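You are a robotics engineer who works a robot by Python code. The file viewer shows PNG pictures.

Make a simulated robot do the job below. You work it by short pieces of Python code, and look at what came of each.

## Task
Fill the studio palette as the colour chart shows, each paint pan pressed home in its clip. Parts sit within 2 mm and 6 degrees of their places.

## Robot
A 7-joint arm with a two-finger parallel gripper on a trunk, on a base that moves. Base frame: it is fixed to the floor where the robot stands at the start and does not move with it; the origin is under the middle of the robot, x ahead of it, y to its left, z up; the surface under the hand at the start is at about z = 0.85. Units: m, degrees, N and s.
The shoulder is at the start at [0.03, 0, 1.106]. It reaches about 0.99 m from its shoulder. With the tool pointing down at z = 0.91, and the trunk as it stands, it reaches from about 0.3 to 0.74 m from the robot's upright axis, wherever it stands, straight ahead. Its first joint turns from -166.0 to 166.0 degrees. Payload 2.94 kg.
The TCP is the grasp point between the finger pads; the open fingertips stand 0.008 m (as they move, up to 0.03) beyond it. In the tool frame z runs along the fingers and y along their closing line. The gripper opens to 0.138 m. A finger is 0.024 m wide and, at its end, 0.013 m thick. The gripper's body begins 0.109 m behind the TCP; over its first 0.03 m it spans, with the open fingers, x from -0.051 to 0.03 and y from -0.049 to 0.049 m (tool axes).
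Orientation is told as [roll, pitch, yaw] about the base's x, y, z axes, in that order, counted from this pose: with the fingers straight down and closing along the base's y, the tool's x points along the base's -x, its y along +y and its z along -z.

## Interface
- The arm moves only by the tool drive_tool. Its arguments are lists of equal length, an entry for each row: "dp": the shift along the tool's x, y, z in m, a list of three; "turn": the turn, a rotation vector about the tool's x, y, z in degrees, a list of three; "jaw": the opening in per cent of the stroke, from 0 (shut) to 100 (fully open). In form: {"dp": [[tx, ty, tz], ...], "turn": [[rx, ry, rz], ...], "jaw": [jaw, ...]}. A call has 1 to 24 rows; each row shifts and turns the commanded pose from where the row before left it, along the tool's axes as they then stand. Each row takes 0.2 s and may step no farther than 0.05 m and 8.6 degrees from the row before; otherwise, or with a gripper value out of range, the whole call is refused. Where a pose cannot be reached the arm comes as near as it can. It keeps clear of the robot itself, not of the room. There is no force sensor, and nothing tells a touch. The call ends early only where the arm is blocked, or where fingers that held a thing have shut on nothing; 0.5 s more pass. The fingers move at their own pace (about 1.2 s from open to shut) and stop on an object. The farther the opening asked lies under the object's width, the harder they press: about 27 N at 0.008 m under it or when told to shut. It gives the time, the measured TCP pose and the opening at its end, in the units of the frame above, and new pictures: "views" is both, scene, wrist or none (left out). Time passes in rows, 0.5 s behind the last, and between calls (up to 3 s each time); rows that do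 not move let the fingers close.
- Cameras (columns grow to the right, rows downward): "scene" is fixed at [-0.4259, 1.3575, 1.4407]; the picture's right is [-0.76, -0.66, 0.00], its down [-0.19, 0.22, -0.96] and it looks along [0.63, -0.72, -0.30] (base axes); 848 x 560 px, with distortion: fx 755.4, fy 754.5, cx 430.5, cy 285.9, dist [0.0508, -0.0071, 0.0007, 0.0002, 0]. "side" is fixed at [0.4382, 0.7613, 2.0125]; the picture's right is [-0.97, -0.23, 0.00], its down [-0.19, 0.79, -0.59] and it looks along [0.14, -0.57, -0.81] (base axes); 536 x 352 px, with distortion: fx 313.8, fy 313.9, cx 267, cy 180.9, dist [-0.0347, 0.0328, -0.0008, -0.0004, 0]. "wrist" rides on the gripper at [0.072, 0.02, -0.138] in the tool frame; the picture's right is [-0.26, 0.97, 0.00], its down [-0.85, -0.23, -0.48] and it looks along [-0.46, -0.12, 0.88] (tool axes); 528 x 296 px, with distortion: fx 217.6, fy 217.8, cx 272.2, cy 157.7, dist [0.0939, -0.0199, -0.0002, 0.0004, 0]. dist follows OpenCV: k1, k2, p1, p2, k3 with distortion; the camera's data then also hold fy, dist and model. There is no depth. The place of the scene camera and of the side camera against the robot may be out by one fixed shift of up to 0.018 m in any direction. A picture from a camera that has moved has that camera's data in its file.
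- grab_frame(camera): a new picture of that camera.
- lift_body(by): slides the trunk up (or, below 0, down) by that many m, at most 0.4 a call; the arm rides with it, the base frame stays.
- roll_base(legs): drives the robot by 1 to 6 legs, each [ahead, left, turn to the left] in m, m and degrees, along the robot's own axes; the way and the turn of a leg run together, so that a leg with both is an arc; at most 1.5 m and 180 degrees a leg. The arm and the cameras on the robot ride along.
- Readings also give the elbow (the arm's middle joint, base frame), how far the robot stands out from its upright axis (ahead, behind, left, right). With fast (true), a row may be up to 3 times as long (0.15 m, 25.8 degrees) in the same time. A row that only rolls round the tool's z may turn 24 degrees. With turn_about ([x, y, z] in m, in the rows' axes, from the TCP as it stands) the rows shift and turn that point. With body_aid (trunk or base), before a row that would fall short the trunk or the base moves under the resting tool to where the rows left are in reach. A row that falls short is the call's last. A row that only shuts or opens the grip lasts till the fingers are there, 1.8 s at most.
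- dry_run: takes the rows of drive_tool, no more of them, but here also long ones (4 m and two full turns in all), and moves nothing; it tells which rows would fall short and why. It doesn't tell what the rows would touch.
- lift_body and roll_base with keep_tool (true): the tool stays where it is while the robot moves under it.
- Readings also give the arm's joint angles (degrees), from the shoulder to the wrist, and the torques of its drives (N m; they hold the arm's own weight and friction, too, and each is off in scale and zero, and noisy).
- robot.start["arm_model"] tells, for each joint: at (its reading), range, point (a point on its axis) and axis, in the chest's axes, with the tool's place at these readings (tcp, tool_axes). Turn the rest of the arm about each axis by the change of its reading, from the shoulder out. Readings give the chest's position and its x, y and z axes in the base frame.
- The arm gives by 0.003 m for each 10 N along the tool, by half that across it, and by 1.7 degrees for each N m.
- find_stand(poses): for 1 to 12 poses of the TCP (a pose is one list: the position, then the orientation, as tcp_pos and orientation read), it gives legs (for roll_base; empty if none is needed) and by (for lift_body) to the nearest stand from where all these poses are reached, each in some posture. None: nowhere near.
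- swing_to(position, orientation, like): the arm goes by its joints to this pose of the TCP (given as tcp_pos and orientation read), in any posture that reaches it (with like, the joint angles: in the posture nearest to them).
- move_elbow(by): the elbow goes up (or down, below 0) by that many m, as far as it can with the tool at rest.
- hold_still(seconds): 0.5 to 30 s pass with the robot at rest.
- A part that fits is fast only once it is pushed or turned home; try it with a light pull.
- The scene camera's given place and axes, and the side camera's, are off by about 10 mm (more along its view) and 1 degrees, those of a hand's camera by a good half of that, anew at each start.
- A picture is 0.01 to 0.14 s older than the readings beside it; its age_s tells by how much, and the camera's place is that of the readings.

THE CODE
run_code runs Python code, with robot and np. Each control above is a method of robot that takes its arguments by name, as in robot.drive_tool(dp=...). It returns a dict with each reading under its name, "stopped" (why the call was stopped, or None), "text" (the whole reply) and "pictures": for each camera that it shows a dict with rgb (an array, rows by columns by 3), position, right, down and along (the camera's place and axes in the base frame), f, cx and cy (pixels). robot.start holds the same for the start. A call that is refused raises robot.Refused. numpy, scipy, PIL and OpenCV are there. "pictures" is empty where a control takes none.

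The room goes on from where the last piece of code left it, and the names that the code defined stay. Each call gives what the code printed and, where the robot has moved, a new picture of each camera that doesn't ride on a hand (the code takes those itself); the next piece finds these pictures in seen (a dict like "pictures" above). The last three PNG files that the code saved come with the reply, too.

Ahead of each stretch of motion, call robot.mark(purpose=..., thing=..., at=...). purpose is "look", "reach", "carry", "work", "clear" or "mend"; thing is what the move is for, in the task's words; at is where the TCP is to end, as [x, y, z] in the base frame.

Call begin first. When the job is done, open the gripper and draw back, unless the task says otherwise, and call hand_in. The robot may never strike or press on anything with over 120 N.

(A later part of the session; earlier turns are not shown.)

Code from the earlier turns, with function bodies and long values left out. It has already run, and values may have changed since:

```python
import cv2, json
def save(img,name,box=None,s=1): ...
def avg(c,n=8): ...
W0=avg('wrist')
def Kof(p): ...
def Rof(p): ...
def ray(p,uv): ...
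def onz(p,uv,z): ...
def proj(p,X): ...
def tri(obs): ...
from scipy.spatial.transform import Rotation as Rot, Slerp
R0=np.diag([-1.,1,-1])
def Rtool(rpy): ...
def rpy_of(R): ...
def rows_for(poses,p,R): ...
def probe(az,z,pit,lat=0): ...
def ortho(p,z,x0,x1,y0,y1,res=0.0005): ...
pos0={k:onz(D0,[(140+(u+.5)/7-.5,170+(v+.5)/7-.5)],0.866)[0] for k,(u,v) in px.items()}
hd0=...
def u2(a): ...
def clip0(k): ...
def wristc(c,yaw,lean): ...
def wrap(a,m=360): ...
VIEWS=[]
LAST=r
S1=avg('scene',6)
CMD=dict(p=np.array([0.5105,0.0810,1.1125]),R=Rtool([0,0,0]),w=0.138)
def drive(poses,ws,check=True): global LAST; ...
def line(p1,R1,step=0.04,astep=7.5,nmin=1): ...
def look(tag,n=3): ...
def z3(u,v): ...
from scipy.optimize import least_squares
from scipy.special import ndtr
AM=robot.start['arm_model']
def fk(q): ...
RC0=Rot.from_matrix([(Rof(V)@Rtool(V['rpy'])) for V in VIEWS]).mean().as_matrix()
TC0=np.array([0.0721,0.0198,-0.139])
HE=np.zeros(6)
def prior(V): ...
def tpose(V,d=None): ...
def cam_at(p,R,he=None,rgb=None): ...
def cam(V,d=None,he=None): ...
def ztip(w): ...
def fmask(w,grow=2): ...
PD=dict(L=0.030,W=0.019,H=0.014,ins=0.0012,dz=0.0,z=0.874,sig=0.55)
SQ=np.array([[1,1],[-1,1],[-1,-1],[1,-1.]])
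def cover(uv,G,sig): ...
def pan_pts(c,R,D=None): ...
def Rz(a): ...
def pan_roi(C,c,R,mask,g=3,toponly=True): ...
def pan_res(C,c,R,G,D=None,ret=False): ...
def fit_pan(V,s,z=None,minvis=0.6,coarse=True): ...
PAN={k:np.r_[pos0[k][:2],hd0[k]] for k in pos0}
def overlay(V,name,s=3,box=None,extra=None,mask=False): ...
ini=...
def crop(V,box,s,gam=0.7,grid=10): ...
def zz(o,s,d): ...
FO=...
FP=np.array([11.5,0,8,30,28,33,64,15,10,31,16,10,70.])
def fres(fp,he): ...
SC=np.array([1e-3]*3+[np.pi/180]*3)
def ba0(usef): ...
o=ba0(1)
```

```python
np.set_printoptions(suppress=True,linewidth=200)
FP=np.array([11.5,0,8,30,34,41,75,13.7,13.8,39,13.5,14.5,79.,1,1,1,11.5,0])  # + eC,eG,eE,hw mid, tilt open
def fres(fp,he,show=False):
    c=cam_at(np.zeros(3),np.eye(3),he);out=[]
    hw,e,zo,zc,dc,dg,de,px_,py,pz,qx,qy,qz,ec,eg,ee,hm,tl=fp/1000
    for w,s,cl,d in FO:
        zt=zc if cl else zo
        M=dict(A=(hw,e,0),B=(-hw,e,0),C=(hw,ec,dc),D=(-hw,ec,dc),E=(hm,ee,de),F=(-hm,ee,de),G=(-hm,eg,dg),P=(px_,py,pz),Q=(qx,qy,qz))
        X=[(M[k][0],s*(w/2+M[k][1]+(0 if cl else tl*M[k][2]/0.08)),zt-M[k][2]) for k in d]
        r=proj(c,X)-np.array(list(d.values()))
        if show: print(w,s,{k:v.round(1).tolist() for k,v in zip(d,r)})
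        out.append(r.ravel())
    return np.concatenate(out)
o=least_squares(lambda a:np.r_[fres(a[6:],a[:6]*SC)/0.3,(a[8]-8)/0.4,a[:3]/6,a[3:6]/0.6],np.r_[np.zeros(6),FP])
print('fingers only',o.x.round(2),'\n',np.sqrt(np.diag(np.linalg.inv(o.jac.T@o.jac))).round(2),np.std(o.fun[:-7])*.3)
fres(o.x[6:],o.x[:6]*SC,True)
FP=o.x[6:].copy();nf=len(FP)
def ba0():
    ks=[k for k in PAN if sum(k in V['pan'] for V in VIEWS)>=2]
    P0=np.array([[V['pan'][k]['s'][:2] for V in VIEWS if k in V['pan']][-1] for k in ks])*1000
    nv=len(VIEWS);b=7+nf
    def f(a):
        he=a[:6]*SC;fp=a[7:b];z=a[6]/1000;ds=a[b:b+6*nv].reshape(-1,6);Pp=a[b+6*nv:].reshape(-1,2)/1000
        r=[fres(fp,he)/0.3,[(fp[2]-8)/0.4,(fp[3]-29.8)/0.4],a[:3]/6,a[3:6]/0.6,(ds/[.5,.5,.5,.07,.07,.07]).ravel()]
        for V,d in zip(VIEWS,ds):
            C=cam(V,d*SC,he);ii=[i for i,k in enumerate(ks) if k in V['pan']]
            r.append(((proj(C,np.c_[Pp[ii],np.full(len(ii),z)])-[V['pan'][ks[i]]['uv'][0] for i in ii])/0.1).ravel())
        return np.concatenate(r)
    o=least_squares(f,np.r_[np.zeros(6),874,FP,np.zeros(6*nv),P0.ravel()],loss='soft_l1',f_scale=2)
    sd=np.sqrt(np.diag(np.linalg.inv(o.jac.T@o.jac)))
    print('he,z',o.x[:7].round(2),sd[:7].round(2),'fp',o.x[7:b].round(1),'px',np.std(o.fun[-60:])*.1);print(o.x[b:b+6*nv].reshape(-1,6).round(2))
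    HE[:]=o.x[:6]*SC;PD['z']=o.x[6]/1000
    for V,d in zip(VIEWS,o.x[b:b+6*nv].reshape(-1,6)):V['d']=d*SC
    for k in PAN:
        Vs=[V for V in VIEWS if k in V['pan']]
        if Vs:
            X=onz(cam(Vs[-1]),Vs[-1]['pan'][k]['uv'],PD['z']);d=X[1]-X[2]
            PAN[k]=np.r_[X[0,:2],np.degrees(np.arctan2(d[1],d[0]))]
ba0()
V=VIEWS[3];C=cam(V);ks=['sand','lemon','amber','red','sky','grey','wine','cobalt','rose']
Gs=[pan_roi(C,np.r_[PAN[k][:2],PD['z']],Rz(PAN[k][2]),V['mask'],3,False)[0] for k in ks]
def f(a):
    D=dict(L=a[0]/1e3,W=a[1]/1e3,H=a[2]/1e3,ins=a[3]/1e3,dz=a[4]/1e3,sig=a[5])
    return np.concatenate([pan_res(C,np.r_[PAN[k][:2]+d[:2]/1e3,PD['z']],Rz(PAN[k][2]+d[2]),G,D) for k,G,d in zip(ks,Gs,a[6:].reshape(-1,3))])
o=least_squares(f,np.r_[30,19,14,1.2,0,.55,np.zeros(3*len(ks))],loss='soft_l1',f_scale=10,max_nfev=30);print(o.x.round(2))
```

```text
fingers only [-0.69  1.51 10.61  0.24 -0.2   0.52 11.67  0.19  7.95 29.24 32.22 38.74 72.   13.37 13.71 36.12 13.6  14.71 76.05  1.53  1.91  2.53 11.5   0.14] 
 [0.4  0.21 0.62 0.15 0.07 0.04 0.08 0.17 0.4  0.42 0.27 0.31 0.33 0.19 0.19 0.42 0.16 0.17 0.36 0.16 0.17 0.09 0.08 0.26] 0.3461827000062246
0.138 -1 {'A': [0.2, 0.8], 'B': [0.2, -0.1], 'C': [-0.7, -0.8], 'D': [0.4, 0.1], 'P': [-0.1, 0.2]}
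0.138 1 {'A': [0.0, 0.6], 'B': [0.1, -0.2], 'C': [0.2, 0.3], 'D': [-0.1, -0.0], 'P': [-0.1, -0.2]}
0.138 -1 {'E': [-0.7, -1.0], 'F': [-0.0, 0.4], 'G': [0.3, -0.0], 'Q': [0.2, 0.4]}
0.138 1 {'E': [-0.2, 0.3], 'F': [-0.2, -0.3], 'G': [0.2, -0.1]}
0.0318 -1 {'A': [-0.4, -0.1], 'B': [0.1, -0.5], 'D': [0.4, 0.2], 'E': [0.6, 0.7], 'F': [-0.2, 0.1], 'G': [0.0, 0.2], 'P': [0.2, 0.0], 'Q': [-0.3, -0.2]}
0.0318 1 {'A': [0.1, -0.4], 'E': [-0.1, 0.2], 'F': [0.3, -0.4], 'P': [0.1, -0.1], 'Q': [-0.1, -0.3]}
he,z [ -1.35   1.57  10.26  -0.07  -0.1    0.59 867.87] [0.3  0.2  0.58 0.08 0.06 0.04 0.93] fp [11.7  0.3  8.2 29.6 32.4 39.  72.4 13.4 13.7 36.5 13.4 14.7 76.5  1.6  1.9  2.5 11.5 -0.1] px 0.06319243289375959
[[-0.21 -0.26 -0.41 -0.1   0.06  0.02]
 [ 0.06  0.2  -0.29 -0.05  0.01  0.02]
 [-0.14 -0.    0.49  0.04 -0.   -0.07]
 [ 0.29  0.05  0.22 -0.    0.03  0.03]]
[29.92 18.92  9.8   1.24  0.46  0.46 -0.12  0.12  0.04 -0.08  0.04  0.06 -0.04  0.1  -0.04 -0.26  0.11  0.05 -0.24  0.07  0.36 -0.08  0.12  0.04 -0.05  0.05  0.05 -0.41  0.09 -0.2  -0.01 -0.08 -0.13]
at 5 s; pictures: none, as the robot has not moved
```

```python
PD.update(L=.030,W=.019,H=.010,ins=.00125,dz=.00045,sig=.47)
c0=cam_at(np.zeros(3),np.eye(3))
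def onx(uv,x):
    d=ray(c0,uv);o=c0['position'];return o+d*((x-o[0])/d[:,0])[:,None]
print(onx([z3(1012,595),z3(1135,830),z3(1148,884),z3(1520,645),z3(1437,884)],0.0115).round(4))
def ztip(w): return 0.0297-(0.08-np.sqrt(0.08**2-(w/2+0.0147-0.029)**2))
def fmask(w,grow=1):
    c=cam_at(np.zeros(3),np.eye(3)); m=np.zeros((296,528),np.uint8); zt=ztip(w); h=w/2
    for s in (1,-1):
        def sec(x,y0,y1,z): return [[a*x,s*y,z] for a in (1,-1) for y in (y0,y1)]
        def cyl(y,z,r): return [[a*.0135,s*(y+r*np.cos(t)),z+r*np.sin(t)] for a in (1,-1) for t in np.linspace(0,6.28,16)]
        A=np.array(sec(.012,h+.004,h+.022,zt-.08));B=np.array(sec(.012,.018,.037,-.125))
        for X in (sec(.012,h,h+.013,zt)+sec(.012,h+.001,h+.014,zt-.034),sec(.012,h+.001,h+.018,zt-.038)+sec(.012,h+.0018,h+.019,zt-.073),cyl(h+.0137,zt-.0365,.0095),cyl(h+.0147,zt-.0765,.010),np.vstack([A+(B-A)*t for t in np.linspace(0,1,16)])):
            uv=proj(c,X); cv2.fillConvexPoly(m,cv2.convexHull(np.round(uv[uv[:,0]>-9e3]).astype(np.int32)),1)
    m[:2,262:282]=1
    return cv2.dilate(m,np.ones((2*grow+1,)*2,np.uint8))>0
for V in VIEWS:
    V['mask']=fmask(V['width']);V['pan']={}
    for k in PAN:
        f=fit_pan(V,PAN[k])
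        if f: V['pan'][k]=f
ba0()
def panat(V,k):
    X=onz(cam(V),V['pan'][k]['uv'],PD['z']);d=X[1]-X[2]
    return np.r_[X[0,:2],np.degrees(np.arctan2(d[1],d[0]))]
for k in PAN: print('%-9s'%k,' | '.join(('%.1f %5.1f %5.1f r%2.0f'%(*(panat(V,k)*[1e3,1e3,1]),V['pan'][k]['rms']) if k in V['pan'] else ' '*21) for V in VIEWS))
overlay(VIEWS[3],'a.png',mask=True)
for V in VIEWS[2:]: print(tpose(V)[0]-V['cmd']['p'])
print('rim',tri([(cam(VIEWS[2]),z3(395,355)),(cam(VIEWS[0]),z3(908,665)),(cam(VIEWS[1]),z3(824,599))]))
print('rim',tri([(cam(VIEWS[2]),z3(1354,459)),(cam(VIEWS[3]),z3(1406,520))]),tri([(cam(VIEWS[2]),z3(467,746)),(cam(VIEWS[3]),z3(66,579))]))
save(ortho(cam(VIEWS[3]),PD['z'],0.66,1.02,0.0,0.5,0.0004),'b.png')
```

```text
[[ 0.0115  0.0317 -0.0604]
 [ 0.0115  0.0336 -0.092 ]
 [ 0.0115  0.0328 -0.0962]
 [ 0.0115  0.0722 -0.0791]
 [ 0.0115  0.0514 -0.0981]]
he,z [ -1.49   1.52  10.2   -0.13  -0.1    0.6  867.67] [0.29 0.19 0.58 0.07 0.06 0.04 0.88] fp [11.7  0.3  8.2 29.6 32.4 39.  72.5 13.4 13.7 36.6 13.4 14.7 76.5  1.6  1.9  2.5 11.4 -0.1] px 0.06726358337458124
[[-0.04 -0.18 -0.42 -0.1   0.04  0.  ]
 [-0.09  0.1  -0.11 -0.03 -0.02  0.02]
 [-0.05 -0.13  0.43  0.06  0.01 -0.05]
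 [ 0.18  0.21  0.1  -0.05  0.03  0.03]]
sky       944.2  86.2  47.8 r16 | 944.0  86.1  47.8 r19 |                       | 944.1  86.2  46.5 r13
amber     892.5  66.0  27.5 r13 | 892.5  65.8  24.4 r15 | 892.6  65.9  25.6 r17 | 892.6  65.9  25.7 r14
lemon     818.7  87.1  17.7 r 8 | 818.7  86.9  16.7 r 9 | 818.8  87.1  16.5 r11 | 818.6  87.1  16.3 r 9
sand      768.8  92.8  11.4 r 9 | 768.9  92.8  11.3 r 9 | 768.9  92.9  11.9 r10 | 769.0  92.9  11.4 r10
red       863.8 124.5 -47.2 r10 | 863.7 124.9 -49.0 r11 |                       | 863.8 124.9 -47.6 r10
cobalt    929.2 165.5  -0.8 r11 | 928.8 165.5   1.3 r13 |                       | 929.2 165.3   0.8 r 9
grey      782.0 170.0  77.1 r13 | 782.2 170.3  80.9 r11 |                       | 782.3 170.4  79.0 r13
wine      737.0 186.3  96.5 r16 | 737.0 186.3  97.2 r14 | 736.9 186.3  98.5 r13 | 736.9 186.2  97.8 r13
black     822.5 197.1 -35.5 r14 | 822.7 197.0 -35.0 r14 |                       | 822.5 197.0 -35.7 r11
umber     927.9 223.4  57.8 r16 | 928.0 223.5  57.3 r15 | 928.1 223.5  56.6 r17 |                      
peach     868.0 230.3  47.5 r11 | 868.3 231.3  50.6 r 8 | 867.7 230.2  48.7 r10 |                      
white     752.3 242.6  53.4 r 8 | 752.1 242.4  52.6 r 8 |                       | 752.1 242.4  53.0 r 6
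turquoise 797.9 258.3  32.0 r 9 | 797.8 258.2  31.7 r 9 | 797.6 258.2  32.4 r 7 | 797.8 258.2  31.9 r13
violet    893.5 291.0  -8.4 r11 | 893.5 290.7 -11.3 r10 | 893.9 291.0 -10.7 r10 | 893.5 290.9 -10.4 r 7
lilac                           |                       |                       |                      
orange                          |                       |                       | 904.4 377.9  38.2 r13
olive                           |                       | 788.2 377.6   1.9 r 9 |                      
leaf                            |                       | 837.7 412.4  89.7 r11 |                      
rose                            |                       | 741.2 394.9  25.6 r 8 | 741.2 394.9  25.6 r 9
sienna                          |                       |                       |                      
forest                          |                       | 793.3 434.6 -73.0 r22 | 793.4 434.7 -73.6 r22
[ 0.00024076  0.00069107 -0.00035481]
[ 0.00101774 -0.00042702  0.00019818]
rim (array([0.7385099 , 0.02726684, 0.8620212 ]), [array([ 0.5, -0. ]), array([0.2, 0.3]), array([-0.3, -0.1])])
rim (array([0.68899058, 0.44500023, 0.86591913]), [array([0.1, 0.1]), array([-0.1, -0.1])]) (array([0.97949542, 0.05405613, 0.86278149]), [array([-0.1,  0.2]), array([ 0.2, -0.2])])
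at 5 s; pictures: a.png, b.png
```

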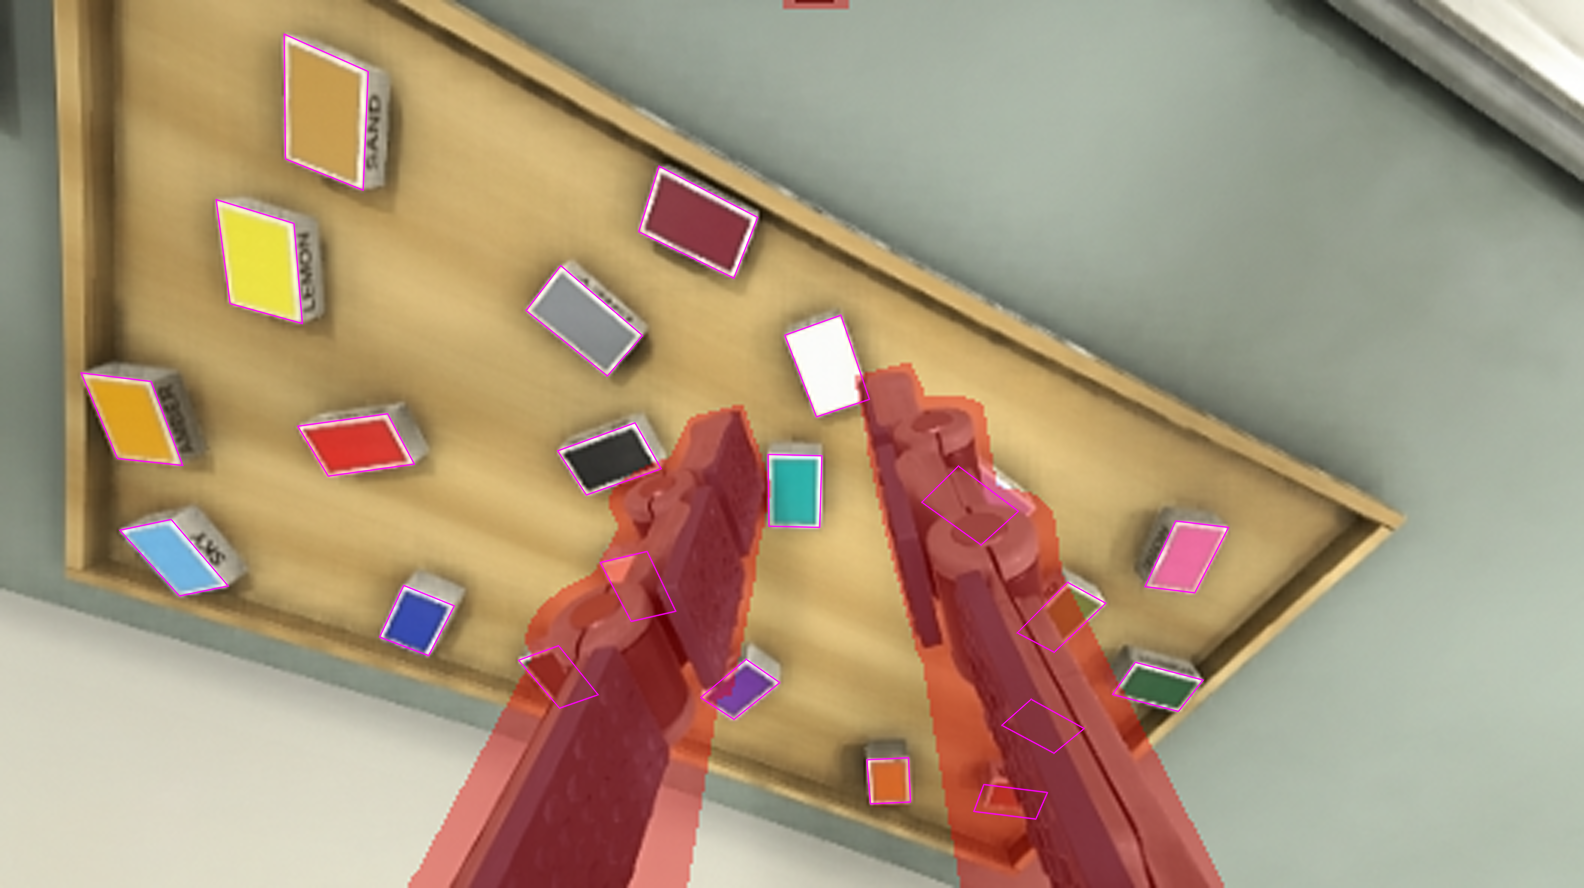

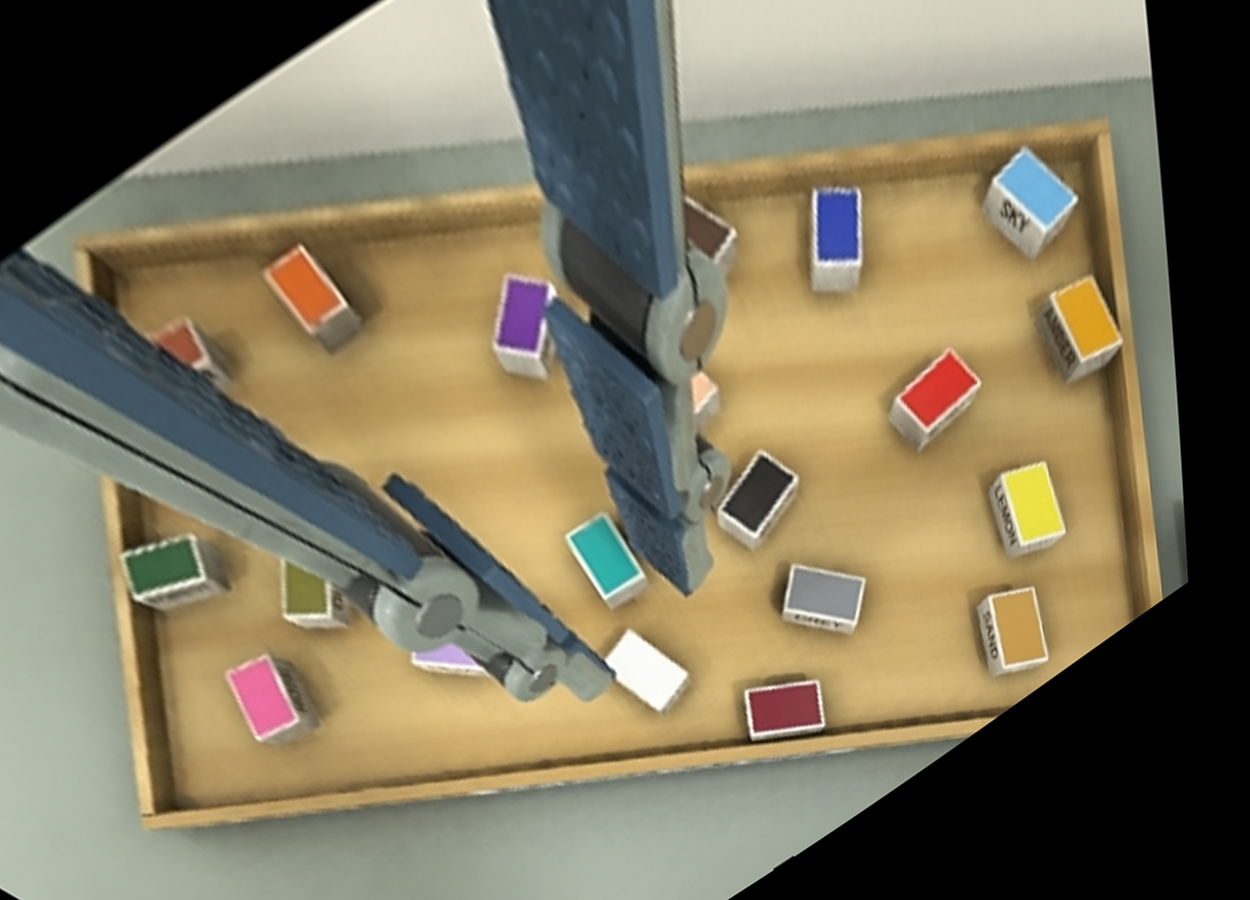

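```python
def ztip(w): return 0.0297-(0.068-np.sqrt(0.068**2-(w/2-0.0193)**2))
s=PAN['white'];R=Rtool([0,0,s[2]]);g=np.r_[s[:2],PD['z']-0.0045+ztip(0.019)]-[0.0007,-0.0001,0]
robot.mark(purpose='reach',thing='white paint pan',at=g.round(4).tolist())
drive([(g+[0,0,0.030],R),(g+[0,0,0.010],R),(g,R),(g,R)],[0.032,0.032,0.032,0.0125])
W=look('grip white');print(LAST['text'])
def fit_held(V,c,R,free=(0,1,2,3,4,5),sd=(3,3,3,5,5,5)):
    """pan pose in the tool frame; c,R first guess"""
    C=cam_at(np.zeros(3),np.eye(3),rgb=V['rgb']);m=fmask(max(V['width'],0.0),0);m=cv2.dilate(m.astype(np.uint8),cv2.getStructuringElement(cv2.MORPH_CROSS,(3,3)))>0
    a=np.zeros(6);free=list(free);sd=np.array(sd,float)
    def pose(a): return c+R@a[:3]/1000,R@Rot.from_rotvec(a[3:],degrees=True).as_matrix()
    for g,sg in ((4,1.0),(2,PD['sig'])):
        G,vis=pan_roi(C,*pose(a),m,g,False);D=dict(PD,sig=sg)
        def f(x):
            b=np.zeros(6);b[free]=x
            return np.r_[pan_res(C,*pose(b),G,D),np.repeat(b/sd*6,16)]
        o=least_squares(f,a[free],loss='soft_l1',f_scale=12,max_nfev=40);a[free]=o.x
    return pose(a),a,np.sqrt(np.mean(o.fun[:len(G)]**2))
cH=np.array([0,0,ztip(0.019)-0.0045]);RH=R0.copy()
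(ch,Rh),a,rms=fit_held(W,cH,RH);print(ch,a,rms)
p,Rr=tpose(W)
save(np.hstack([crop(W,(215,100,325,200),7,1),overlay(W,None,7,(215,100,325,200),[pan_pts(p+Rr@ch,Rr@Rh)[:4]])]),'a.png');save(W['rgb'],'w.png',s=3)
```

```text
t=6.7 rows 4 tcp [0.752, 0.2429, 0.8916] err mm [ 0.6  0.4 -0.6] deg [-0.08  0.06 -0.19] w 0.0191 
time_s: 6.7
tcp_pos: [0.752, 0.2429, 0.8916]
orientation: [0.0, 0.1, 52.8]
width: 0.0191
joint angles: [-14.3, 60.9, 6.3, 49.4, -5.9, 69.9, -33.5]
joint torques: [-0.27, -17.15, 0.69, -8.77, -0.03, 0.13, 0.02]
elbow: [0.4298, 0.134, 1.252]
joints allow a turn about the tool's z of: [220.0, -150.0]
trunk travel left (down, up): [-0.327, 0.127]
robot x, y, heading: [0.0768, 0.048, -0.0]
stands out: [0.728, 0.283, 0.283, 0.283]
chest position: [0.0791, 0.0478, 1.1066]
chest axes: [[1.0, 0.0, 0.0], [0.0, 1.0, 0.0], [0.0, 0.0, 1.0]]
[0.00065879 0.00018273 0.02332181] [-0.65878744  0.18272849  1.16830844  1.36099594  0.79986105 -0.11326552] 13.506109071172062
at 7 s; pictures: scene, side, a.png, w.png
```

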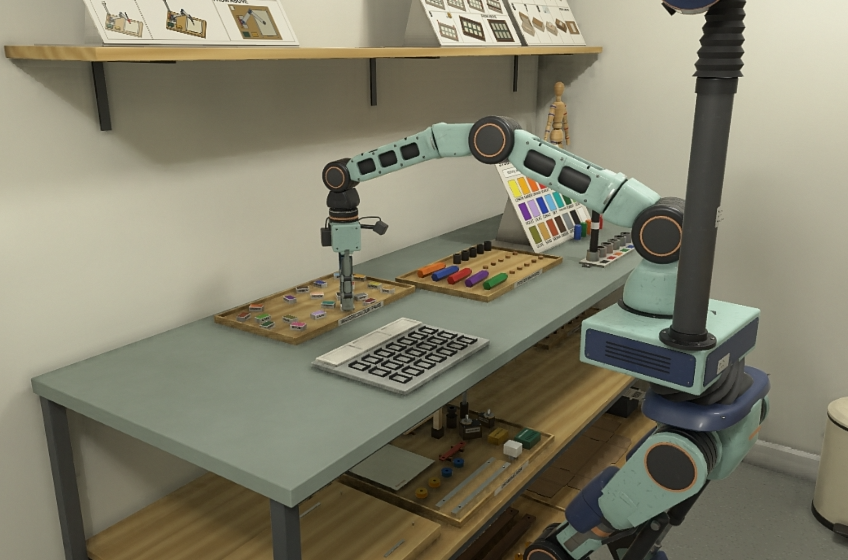

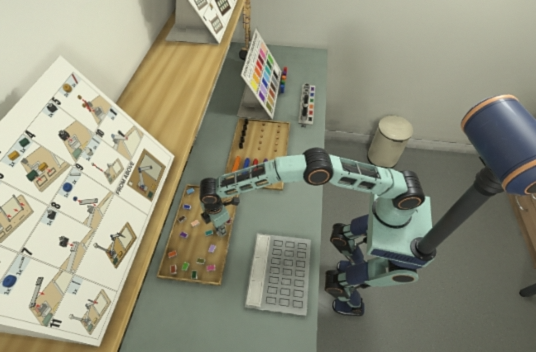

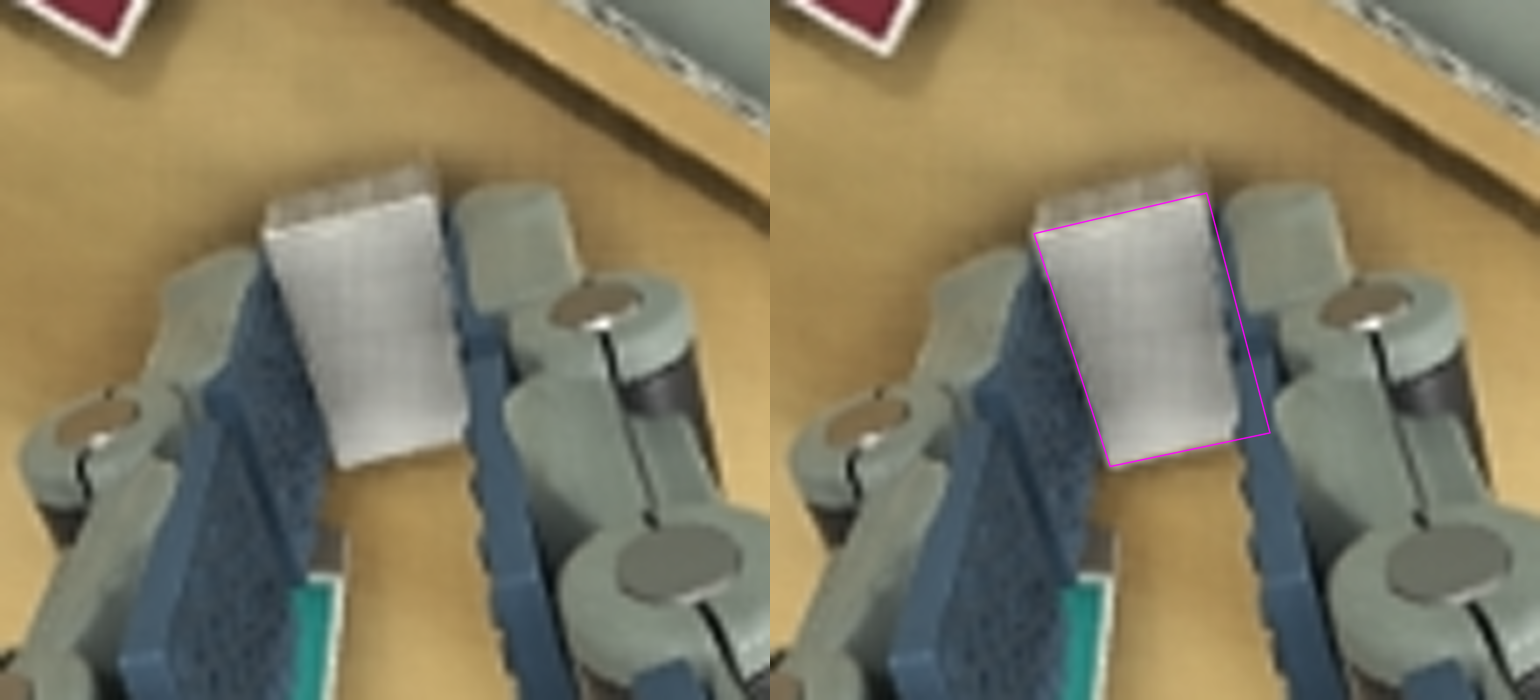

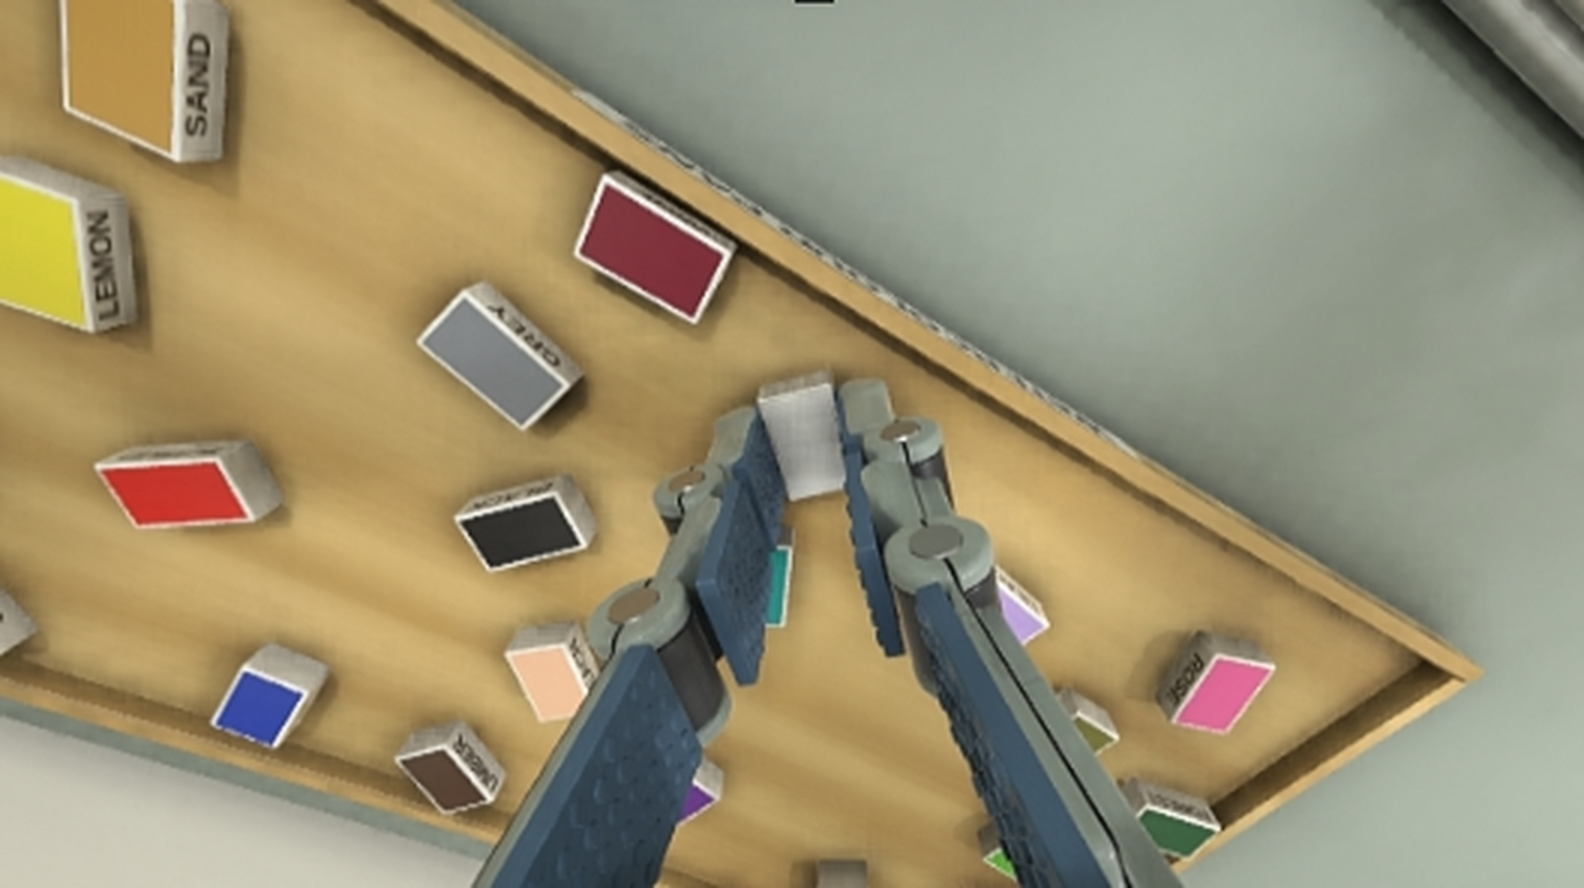

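```python
def arc(p1,R1,h0=0.05,h1=0.02,step=0.046,astep=8.0,r0=0.12,r1=0.95):
    p0,Ra=CMD['p'],CMD['R'];p1=np.array(p1,float)
    t=np.linspace(0,1,400)[:,None]
    a=p0+[0,0,h0];b=p1+[0,0,h1]
    Pp=(1-t)**5*p0+5*(1-t)**4*t*a+10*(1-t)**3*t**2*(a+(b-a)*0.2)+10*(1-t)**2*t**3*(a+(b-a)*0.8)+5*(1-t)*t**4*b+t**5*p1
    L=np.r_[0,np.cumsum(np.linalg.norm(np.diff(Pp,axis=0),axis=1))]
    r0=min(0.018/L[-1],0.4) if h0>0 else 0
    u=np.clip((L/L[-1]-r0)/(r1-r0),0,1);u=0.5*u+0.5*u*u*(3-2*u)
    rv=Rot.from_matrix(R1@Ra.T).as_rotvec();ang=np.degrees(np.linalg.norm(rv))
    cost=np.r_[0,np.cumsum(np.maximum(np.diff(L)/step,np.diff(u)*ang/astep))]
    n=max(int(np.ceil(cost[-1]-2.1)),0);w=np.r_[0.3,0.8,np.ones(n),0.75,0.25]
    s=np.cumsum(w)/w.sum()*cost[-1]
    out=[(np.array([np.interp(x,cost,Pp[:,i]) for i in range(3)]),Rot.from_rotvec(rv*np.interp(x,cost,u)).as_matrix()@Ra) for x in s]
    out[-1]=(p1,R1);return out
print(tri([(cam(VIEWS[0]),z3(1198,321)),(cam(VIEWS[1]),z3(1103,200))]),tri([(cam(VIEWS[0]),z3(1432,245)),(cam(VIEWS[1]),z3(1348,103))]))
c=onz(cam(VIEWS[0]),[z3(1183,145)],0.86)[0];print(c)
HELD=dict(k='white',c=ch,R=Rh)
robot.mark(purpose='carry',thing='white paint pan',at=[round(c[0],3),round(c[1],3),0.9])
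ps=arc([c[0],c[1],0.93],Rtool([0,0,6]),0.06,0.02)
drive(ps,[0.0125]*len(ps))
W=look('over white clip');save(W['rgb'],'w.png',s=3);print(LAST['text'])
```

```text
(array([0.51702291, 0.23602057, 0.86174823]), [array([-0.1,  0.1]), array([ 0.1, -0.1])]) (array([0.50472356, 0.3426014 , 0.86843148]), [array([ 0.1, -0. ]), array([-0.1,  0.1])])
[0.4233952  0.22725483 0.86      ]
t=9.2 rows 10 tcp [0.4242, 0.2284, 0.9299] err mm [ 0.8  1.1 -0.1] deg [-0.31  0.07  0.  ] w 0.0191 
time_s: 9.2
tcp_pos: [0.4242, 0.2284, 0.9299]
orientation: [-0.3, 0.1, 6.0]
width: 0.0191
joint angles: [-29.9, 12.9, 0.0, 127.5, -0.4, 39.8, 24.2]
joint torques: [0.37, -8.57, 0.03, -6.62, 0.01, 0.19, -0.06]
elbow: [0.2077, 0.1034, 1.45]
joints allow a turn about the tool's z of: [210.0, -250.0]
trunk travel left (down, up): [-0.327, 0.127]
robot x, y, heading: [0.0768, 0.048, -0.0]
stands out: [0.398, 0.283, 0.283, 0.283]
chest position: [0.0791, 0.0478, 1.1066]
chest axes: [[1.0, 0.0, 0.0], [0.0, 1.0, 0.0], [0.0, 0.0, 1.0]]
at 9 s; pictures: scene, side, w.png
```

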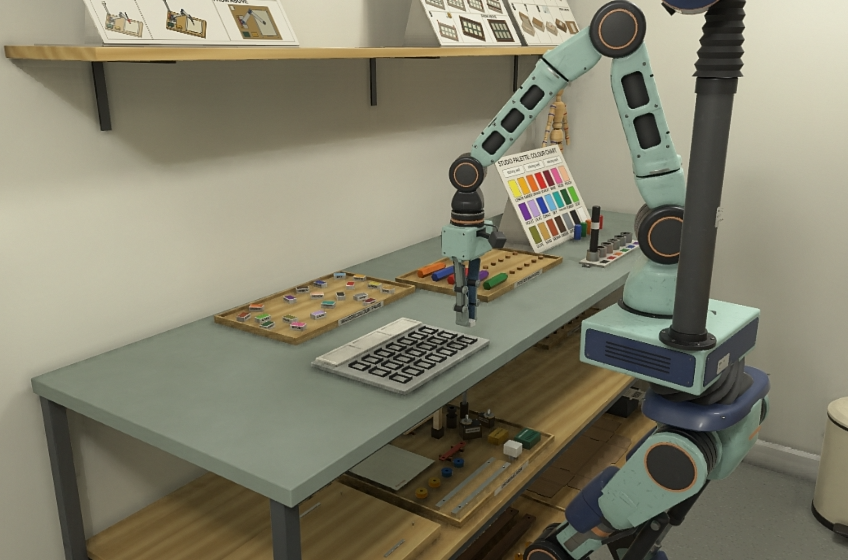

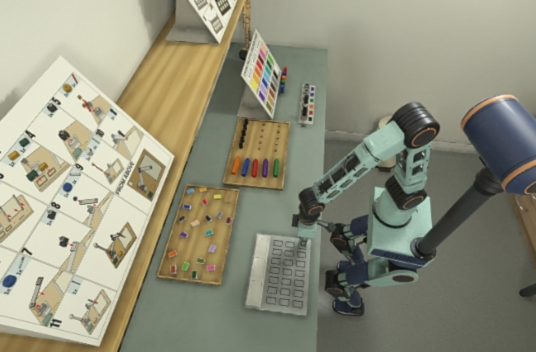

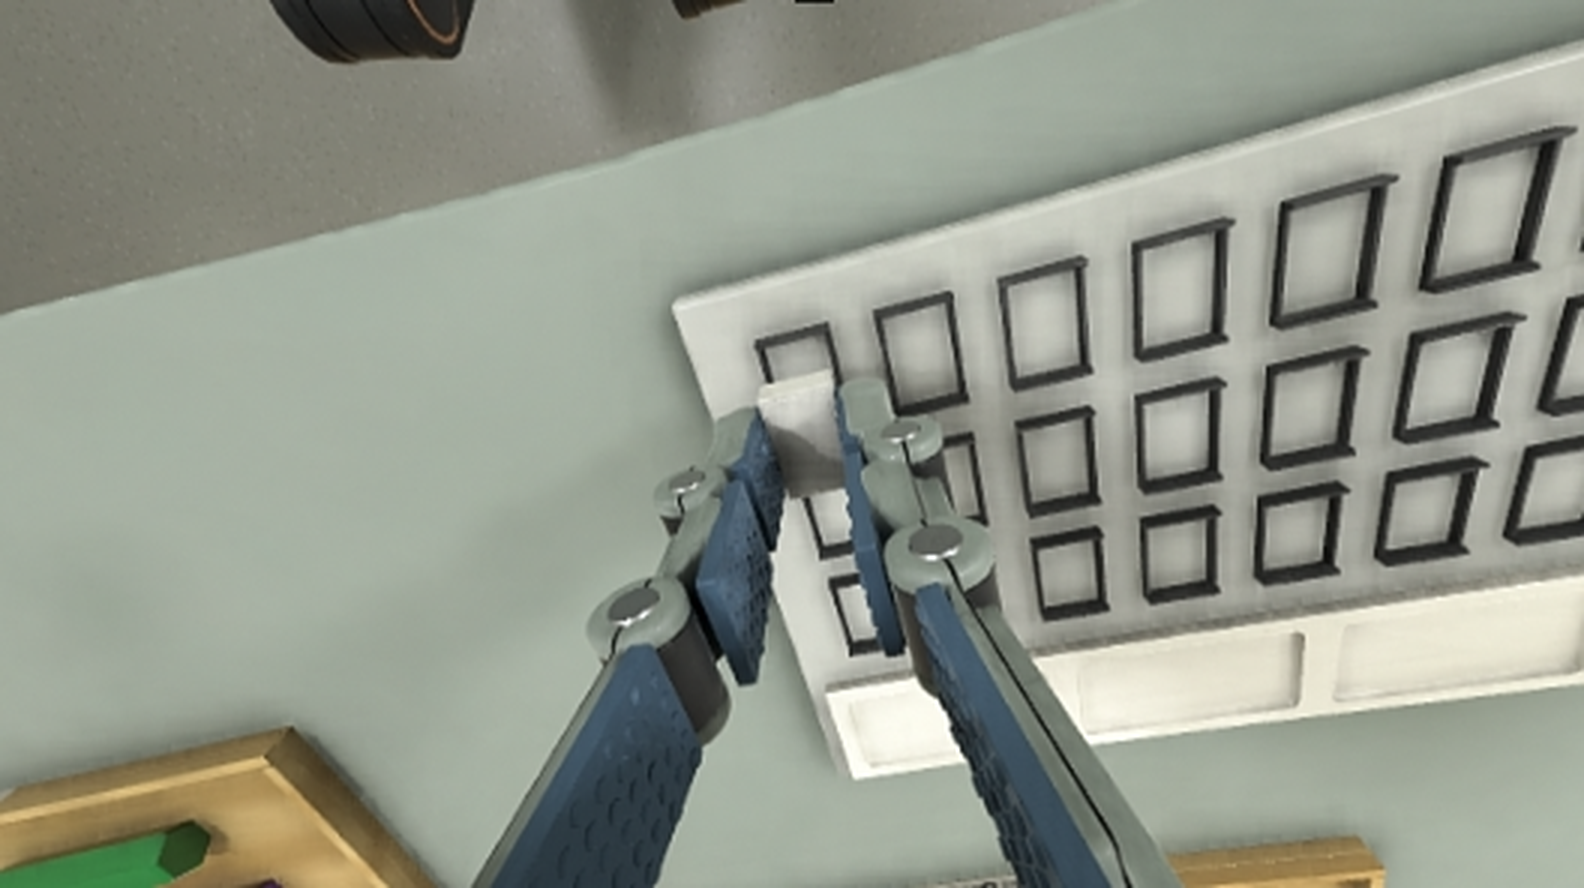

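```python
save(crop(W,(365,35,528,165),9,0.6),'a.png');save(crop(W,(240,75,420,215),8,0.6),'b.png')
save(crop(S1,(335,320,485,395),10,0.6),'w.png')
```

```text
at 9 s; pictures: a.png, b.png, w.png
```

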